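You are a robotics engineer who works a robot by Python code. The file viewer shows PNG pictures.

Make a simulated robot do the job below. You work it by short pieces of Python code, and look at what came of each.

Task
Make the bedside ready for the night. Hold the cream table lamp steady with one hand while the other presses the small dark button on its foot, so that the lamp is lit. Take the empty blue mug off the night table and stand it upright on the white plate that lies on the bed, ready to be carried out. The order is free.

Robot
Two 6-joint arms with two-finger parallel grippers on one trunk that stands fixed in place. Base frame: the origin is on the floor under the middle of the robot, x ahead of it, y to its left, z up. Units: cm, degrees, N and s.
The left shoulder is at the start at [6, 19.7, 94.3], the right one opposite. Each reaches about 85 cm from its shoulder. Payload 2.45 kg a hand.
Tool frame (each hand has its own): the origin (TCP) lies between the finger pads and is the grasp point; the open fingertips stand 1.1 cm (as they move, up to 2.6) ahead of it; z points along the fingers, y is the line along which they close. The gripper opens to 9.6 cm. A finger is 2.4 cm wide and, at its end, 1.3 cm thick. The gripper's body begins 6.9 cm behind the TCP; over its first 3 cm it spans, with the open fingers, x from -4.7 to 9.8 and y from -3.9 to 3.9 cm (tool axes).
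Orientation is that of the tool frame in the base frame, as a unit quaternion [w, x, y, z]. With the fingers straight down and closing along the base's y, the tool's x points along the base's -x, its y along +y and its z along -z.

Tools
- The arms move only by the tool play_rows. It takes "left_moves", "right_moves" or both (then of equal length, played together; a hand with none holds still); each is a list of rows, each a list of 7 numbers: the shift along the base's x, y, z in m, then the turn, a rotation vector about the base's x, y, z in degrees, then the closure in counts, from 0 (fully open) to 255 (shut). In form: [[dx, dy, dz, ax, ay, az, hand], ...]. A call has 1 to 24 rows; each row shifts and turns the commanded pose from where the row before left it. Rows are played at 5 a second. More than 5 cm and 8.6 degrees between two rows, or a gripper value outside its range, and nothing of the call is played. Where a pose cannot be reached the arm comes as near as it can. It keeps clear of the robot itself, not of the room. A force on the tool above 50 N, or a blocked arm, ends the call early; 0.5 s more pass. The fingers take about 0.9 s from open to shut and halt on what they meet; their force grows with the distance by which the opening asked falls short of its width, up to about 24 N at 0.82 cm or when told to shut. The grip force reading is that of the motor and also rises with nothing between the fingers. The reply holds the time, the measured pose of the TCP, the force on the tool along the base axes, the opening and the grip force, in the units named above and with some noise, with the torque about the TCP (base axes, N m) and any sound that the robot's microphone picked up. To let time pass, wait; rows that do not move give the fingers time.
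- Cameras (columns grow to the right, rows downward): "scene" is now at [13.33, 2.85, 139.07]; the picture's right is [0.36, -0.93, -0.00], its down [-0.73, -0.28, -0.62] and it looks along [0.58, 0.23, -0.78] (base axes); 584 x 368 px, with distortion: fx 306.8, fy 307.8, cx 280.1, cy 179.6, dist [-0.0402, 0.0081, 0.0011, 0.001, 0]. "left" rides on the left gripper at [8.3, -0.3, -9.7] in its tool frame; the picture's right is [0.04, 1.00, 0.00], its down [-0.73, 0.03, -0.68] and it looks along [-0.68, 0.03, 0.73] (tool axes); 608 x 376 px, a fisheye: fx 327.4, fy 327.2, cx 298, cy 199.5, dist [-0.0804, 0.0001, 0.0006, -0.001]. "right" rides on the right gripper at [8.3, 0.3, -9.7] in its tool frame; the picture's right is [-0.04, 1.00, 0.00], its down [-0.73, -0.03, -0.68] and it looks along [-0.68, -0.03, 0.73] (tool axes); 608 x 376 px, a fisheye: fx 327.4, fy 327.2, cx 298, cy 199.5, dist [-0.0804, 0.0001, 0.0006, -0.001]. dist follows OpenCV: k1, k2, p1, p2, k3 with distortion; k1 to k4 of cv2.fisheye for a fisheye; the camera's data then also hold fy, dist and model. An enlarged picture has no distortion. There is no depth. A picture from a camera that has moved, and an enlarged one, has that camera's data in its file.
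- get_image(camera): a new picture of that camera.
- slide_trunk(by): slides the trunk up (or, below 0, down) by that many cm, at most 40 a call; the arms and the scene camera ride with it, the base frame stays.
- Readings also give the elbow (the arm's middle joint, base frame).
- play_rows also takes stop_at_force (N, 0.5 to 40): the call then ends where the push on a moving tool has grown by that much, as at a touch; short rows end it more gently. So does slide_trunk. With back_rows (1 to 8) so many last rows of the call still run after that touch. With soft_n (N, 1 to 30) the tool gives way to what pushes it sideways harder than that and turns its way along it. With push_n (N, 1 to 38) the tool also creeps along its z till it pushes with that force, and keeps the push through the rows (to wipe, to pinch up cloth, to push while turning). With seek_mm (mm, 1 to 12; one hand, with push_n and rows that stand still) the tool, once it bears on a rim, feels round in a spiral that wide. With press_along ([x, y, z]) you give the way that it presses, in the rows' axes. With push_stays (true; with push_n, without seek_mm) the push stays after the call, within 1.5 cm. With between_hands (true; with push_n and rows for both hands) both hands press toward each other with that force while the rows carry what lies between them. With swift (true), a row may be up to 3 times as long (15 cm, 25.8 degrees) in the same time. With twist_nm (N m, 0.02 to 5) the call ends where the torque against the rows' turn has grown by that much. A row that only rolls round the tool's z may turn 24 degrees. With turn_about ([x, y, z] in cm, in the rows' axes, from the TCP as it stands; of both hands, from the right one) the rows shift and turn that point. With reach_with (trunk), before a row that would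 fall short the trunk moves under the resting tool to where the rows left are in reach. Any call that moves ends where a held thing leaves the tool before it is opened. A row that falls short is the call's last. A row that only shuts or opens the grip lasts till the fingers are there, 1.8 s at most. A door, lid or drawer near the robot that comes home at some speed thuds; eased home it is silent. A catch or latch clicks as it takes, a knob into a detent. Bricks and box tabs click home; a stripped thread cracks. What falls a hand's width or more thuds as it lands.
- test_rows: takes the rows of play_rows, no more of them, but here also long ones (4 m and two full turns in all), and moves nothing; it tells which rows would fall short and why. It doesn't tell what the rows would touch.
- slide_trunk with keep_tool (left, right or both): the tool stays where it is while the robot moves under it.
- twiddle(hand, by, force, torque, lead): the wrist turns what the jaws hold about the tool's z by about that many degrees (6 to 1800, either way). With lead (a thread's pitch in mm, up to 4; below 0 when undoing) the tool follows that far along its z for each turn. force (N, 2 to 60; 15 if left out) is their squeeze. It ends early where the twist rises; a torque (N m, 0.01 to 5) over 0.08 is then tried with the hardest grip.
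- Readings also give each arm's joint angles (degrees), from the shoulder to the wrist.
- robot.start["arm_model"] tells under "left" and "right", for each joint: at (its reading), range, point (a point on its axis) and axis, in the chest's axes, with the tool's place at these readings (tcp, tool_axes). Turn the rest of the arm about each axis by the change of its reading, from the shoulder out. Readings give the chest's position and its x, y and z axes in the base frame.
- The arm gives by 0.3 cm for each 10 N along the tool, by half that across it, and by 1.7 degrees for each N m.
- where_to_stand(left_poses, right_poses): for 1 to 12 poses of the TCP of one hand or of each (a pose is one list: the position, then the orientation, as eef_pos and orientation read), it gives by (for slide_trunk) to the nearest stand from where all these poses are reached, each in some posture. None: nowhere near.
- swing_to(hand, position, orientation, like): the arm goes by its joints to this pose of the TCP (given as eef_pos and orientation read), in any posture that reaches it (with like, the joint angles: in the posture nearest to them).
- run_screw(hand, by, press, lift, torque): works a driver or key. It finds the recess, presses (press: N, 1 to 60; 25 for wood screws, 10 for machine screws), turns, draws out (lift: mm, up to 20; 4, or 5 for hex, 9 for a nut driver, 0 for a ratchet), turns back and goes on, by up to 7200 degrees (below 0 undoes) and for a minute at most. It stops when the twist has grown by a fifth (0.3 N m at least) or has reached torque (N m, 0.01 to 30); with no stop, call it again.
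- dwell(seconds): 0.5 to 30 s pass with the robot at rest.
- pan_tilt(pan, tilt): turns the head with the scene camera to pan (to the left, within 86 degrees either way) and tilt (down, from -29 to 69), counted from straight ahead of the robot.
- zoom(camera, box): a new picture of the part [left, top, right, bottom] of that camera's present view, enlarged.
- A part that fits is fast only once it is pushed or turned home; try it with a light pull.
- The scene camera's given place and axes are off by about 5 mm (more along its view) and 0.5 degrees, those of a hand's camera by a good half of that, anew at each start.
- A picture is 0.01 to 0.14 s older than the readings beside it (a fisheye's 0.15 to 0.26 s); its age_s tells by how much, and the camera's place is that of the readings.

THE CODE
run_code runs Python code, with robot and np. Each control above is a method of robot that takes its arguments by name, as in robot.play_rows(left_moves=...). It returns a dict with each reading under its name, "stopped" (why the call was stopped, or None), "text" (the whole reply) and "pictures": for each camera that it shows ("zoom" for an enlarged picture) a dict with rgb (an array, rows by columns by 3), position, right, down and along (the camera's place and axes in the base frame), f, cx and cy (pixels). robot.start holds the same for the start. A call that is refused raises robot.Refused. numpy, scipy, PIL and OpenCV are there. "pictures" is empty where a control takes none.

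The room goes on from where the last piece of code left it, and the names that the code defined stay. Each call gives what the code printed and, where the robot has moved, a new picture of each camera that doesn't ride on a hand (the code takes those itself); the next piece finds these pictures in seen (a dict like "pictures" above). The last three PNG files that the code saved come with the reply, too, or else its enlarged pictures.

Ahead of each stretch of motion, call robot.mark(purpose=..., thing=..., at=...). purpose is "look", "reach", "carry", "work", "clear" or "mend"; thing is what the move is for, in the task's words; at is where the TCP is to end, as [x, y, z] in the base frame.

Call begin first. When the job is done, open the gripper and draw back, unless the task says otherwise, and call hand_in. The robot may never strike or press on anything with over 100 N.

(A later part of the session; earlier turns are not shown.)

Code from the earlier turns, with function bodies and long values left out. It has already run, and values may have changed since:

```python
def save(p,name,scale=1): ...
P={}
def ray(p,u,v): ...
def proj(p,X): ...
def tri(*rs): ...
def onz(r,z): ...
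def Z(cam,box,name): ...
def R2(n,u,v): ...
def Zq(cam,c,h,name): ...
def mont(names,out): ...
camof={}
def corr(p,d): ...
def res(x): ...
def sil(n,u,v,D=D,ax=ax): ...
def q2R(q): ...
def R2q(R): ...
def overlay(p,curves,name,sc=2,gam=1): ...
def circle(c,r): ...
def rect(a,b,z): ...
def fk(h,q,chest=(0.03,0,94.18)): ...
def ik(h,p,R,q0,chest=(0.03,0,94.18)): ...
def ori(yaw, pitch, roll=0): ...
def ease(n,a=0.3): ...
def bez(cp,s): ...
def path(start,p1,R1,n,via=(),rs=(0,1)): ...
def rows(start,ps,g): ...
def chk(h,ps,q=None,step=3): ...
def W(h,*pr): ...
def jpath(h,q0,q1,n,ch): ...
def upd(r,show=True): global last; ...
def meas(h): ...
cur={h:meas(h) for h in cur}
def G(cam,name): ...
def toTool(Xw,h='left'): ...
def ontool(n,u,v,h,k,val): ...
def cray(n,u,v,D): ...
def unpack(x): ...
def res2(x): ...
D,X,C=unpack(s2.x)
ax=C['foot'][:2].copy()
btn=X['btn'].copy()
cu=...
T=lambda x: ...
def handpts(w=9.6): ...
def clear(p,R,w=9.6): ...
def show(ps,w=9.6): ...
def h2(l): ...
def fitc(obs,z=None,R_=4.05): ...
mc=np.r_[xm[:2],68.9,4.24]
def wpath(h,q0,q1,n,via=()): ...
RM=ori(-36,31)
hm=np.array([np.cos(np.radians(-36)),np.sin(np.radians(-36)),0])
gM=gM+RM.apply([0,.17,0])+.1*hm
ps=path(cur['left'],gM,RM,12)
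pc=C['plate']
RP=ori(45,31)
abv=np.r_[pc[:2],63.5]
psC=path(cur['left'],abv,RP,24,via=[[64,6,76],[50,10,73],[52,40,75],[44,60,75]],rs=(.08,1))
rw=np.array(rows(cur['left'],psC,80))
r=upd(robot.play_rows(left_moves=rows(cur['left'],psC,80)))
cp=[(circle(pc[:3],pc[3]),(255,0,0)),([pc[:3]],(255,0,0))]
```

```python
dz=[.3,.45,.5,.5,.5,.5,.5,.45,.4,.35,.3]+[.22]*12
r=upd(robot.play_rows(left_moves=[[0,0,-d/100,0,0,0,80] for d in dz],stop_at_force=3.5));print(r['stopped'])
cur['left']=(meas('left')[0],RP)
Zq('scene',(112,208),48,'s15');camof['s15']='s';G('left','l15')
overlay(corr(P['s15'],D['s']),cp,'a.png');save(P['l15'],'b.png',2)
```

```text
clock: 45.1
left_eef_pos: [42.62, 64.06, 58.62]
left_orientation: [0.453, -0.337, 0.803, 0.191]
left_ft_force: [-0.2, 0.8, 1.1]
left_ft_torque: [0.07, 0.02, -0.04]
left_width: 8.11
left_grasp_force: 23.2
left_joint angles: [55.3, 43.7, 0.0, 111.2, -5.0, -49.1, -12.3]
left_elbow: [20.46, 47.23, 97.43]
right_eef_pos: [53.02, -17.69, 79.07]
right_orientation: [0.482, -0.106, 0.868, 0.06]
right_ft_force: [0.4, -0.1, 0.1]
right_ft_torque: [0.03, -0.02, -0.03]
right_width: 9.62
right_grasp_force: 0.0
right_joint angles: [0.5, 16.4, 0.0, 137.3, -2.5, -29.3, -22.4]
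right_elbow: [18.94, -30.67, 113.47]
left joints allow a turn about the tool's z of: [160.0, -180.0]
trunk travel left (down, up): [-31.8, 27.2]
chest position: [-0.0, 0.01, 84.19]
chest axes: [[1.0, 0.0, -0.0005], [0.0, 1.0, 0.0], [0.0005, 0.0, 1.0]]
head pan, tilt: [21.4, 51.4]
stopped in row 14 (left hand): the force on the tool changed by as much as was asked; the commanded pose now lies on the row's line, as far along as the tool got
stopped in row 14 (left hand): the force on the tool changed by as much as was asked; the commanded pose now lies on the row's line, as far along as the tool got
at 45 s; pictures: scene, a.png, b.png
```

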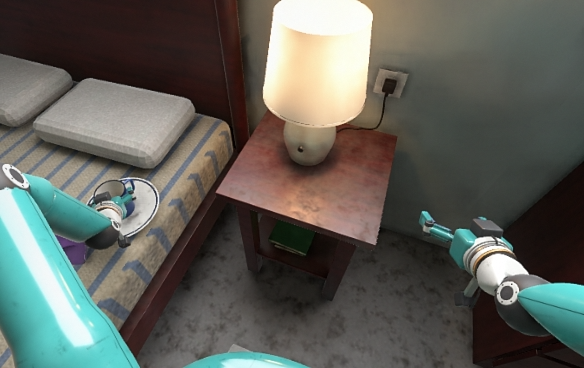

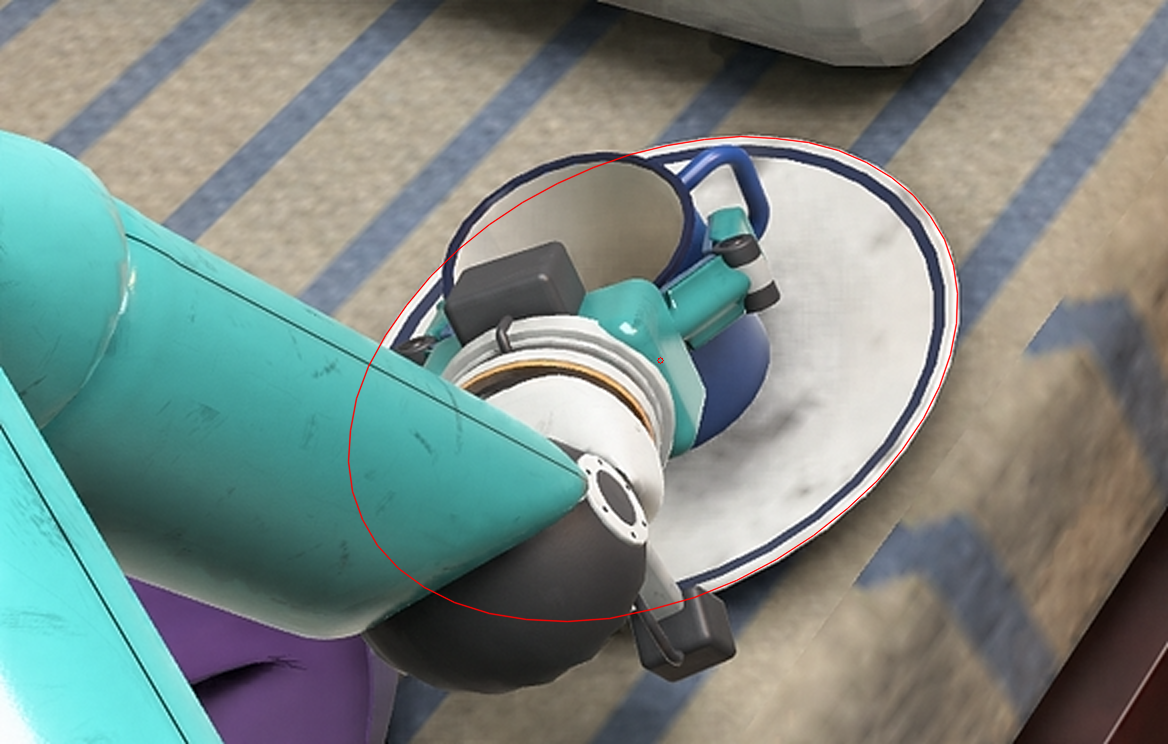

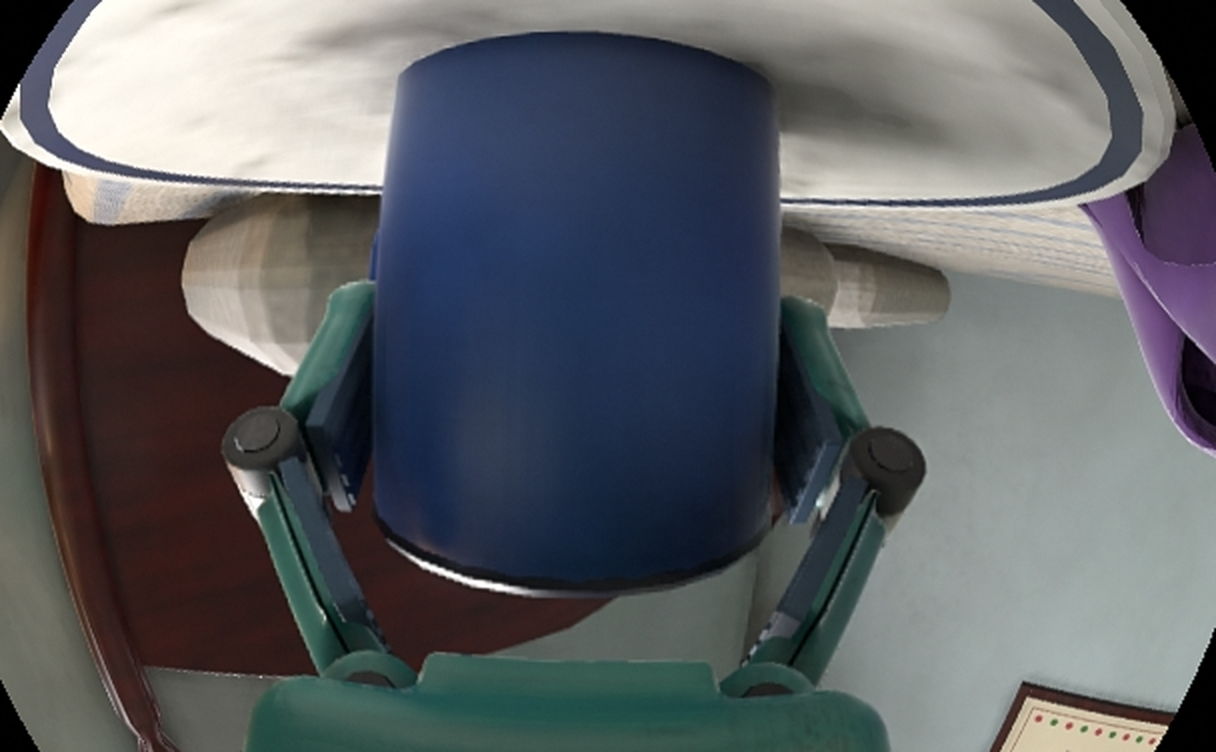

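```python
p0=cur['left'][0];dp=RP.apply([0,0,1]);end=p0+np.array([-7,-7,13.])
ps=[cur['left']]*4+path(cur['left'],end,RP,10,via=[p0-7.5*dp])
lw=rows(cur['left'],ps,0);t=robot.test_rows(left_moves=lw)['text'];print(t);assert t.startswith('every')
robot.mark(purpose='clear',thing='empty blue mug',at=[float(a) for a in end])
r=upd(robot.play_rows(left_moves=lw));print(r['stopped'])
cur['left']=ps[-1]
Zq('scene',(112,208),48,'s16');camof['s16']='s';G('left','l16')
overlay(corr(P['s16'],D['s']),cp+[(circle([42.7,64.1,61.3],4.24),(0,255,0))],'a.png');save(P['l16'],'b.png',2)
Zq('scene',(315,95),90,'s16l');overlay(corr(P['s16l'],D['s']),[cu[0]]+cu[-3:],'c.png')
```

```text
every row is in reach
clock: 48.8
left_eef_pos: [35.82, 57.12, 71.84]
left_orientation: [0.453, -0.336, 0.804, 0.19]
left_ft_force: [-0.3, 1.1, 0.2]
left_ft_torque: [0.06, -0.01, -0.04]
left_width: 9.57
left_grasp_force: 0.0
left_joint angles: [54.1, 15.3, 0.0, 138.5, -3.6, -47.9, -12.9]
left_elbow: [13.14, 39.86, 110.22]
right_eef_pos: [53.02, -17.68, 79.08]
right_orientation: [0.482, -0.107, 0.868, 0.06]
right_ft_force: [0.8, -0.1, -0.3]
right_ft_torque: [0.0, 0.02, 0.0]
right_width: 9.62
right_grasp_force: 0.2
right_joint angles: [0.5, 16.4, 0.0, 137.3, -2.5, -29.3, -22.4]
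right_elbow: [18.94, -30.67, 113.47]
left joints allow a turn about the tool's z of: [160.0, -180.0]
trunk travel left (down, up): [-31.8, 27.2]
chest position: [-0.0, 0.02, 84.19]
chest axes: [[1.0, 0.0, -0.0004], [0.0, 1.0, -0.0001], [0.0004, 0.0001, 1.0]]
head pan, tilt: [21.4, 51.4]
None
at 49 s; pictures: scene, a.png, b.png, c.png
```

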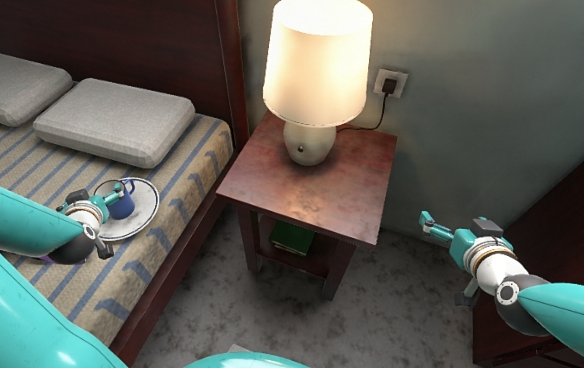

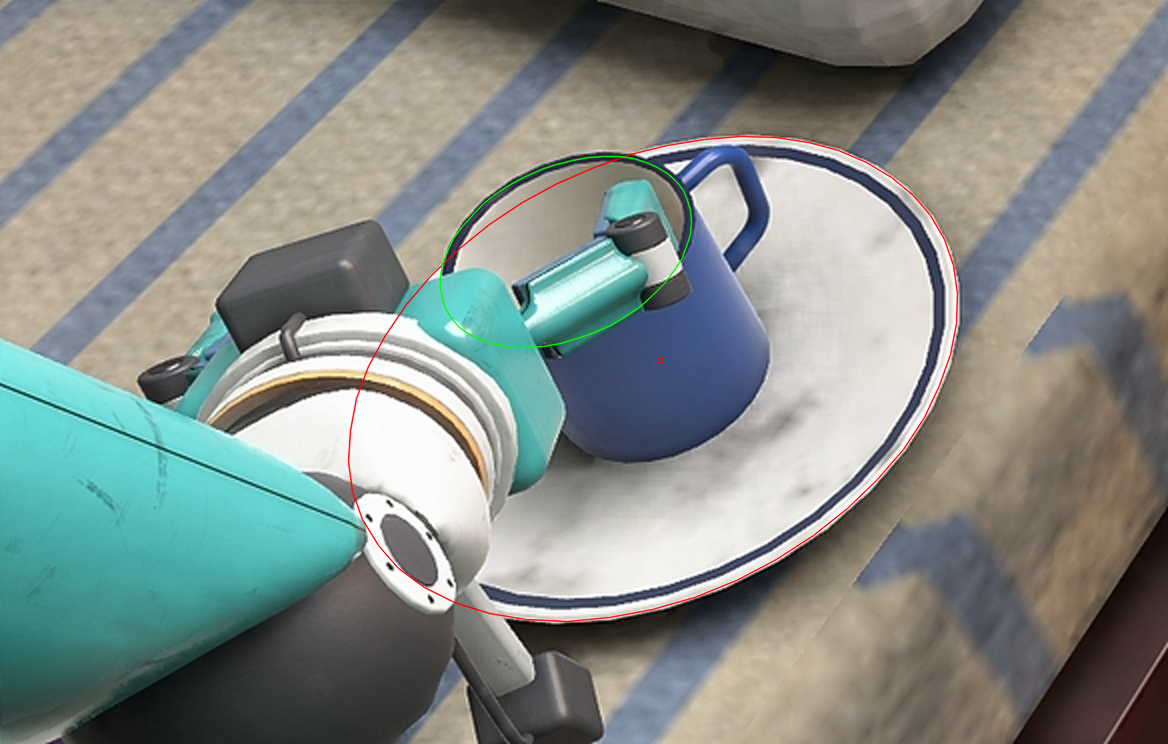

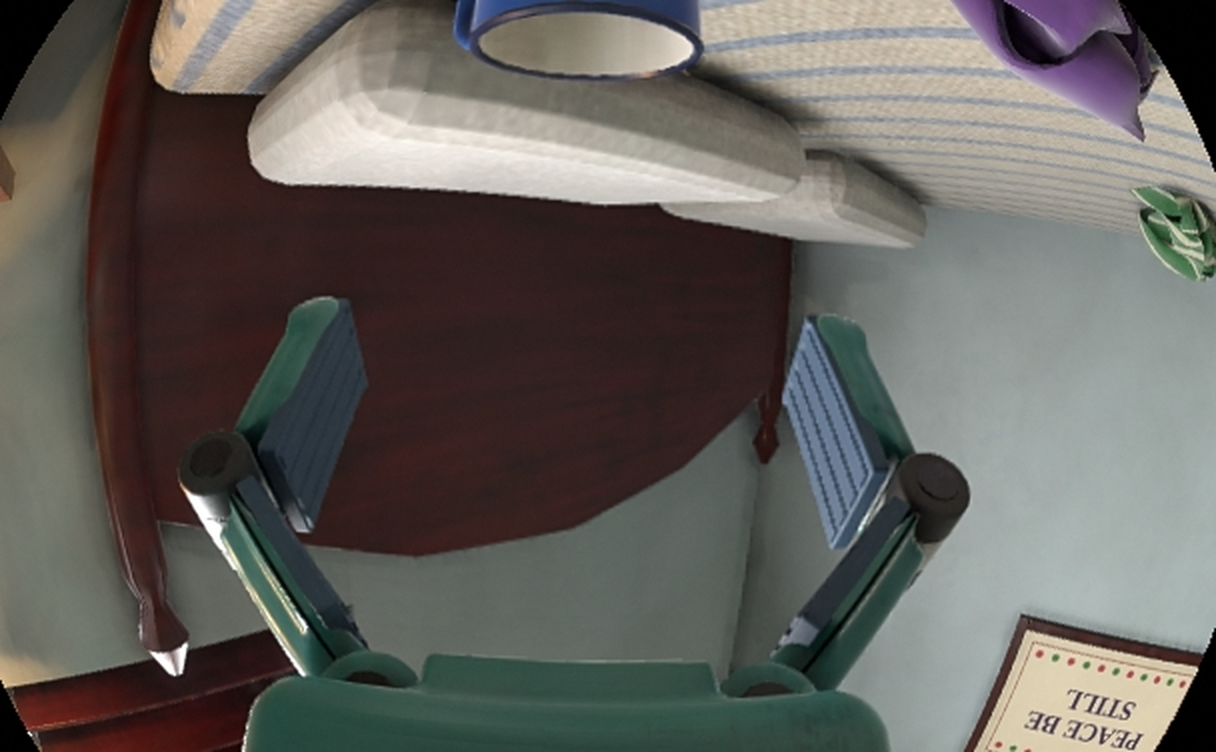

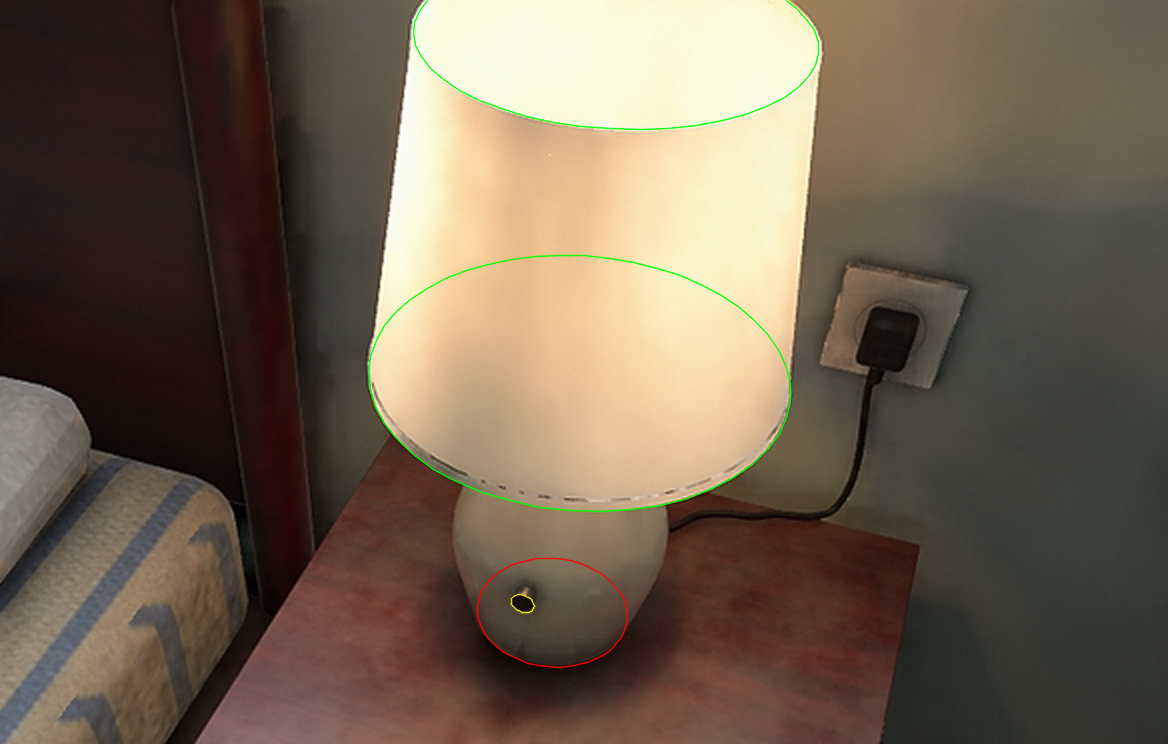

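Request:
hand_in()

```text
Handed in.
```

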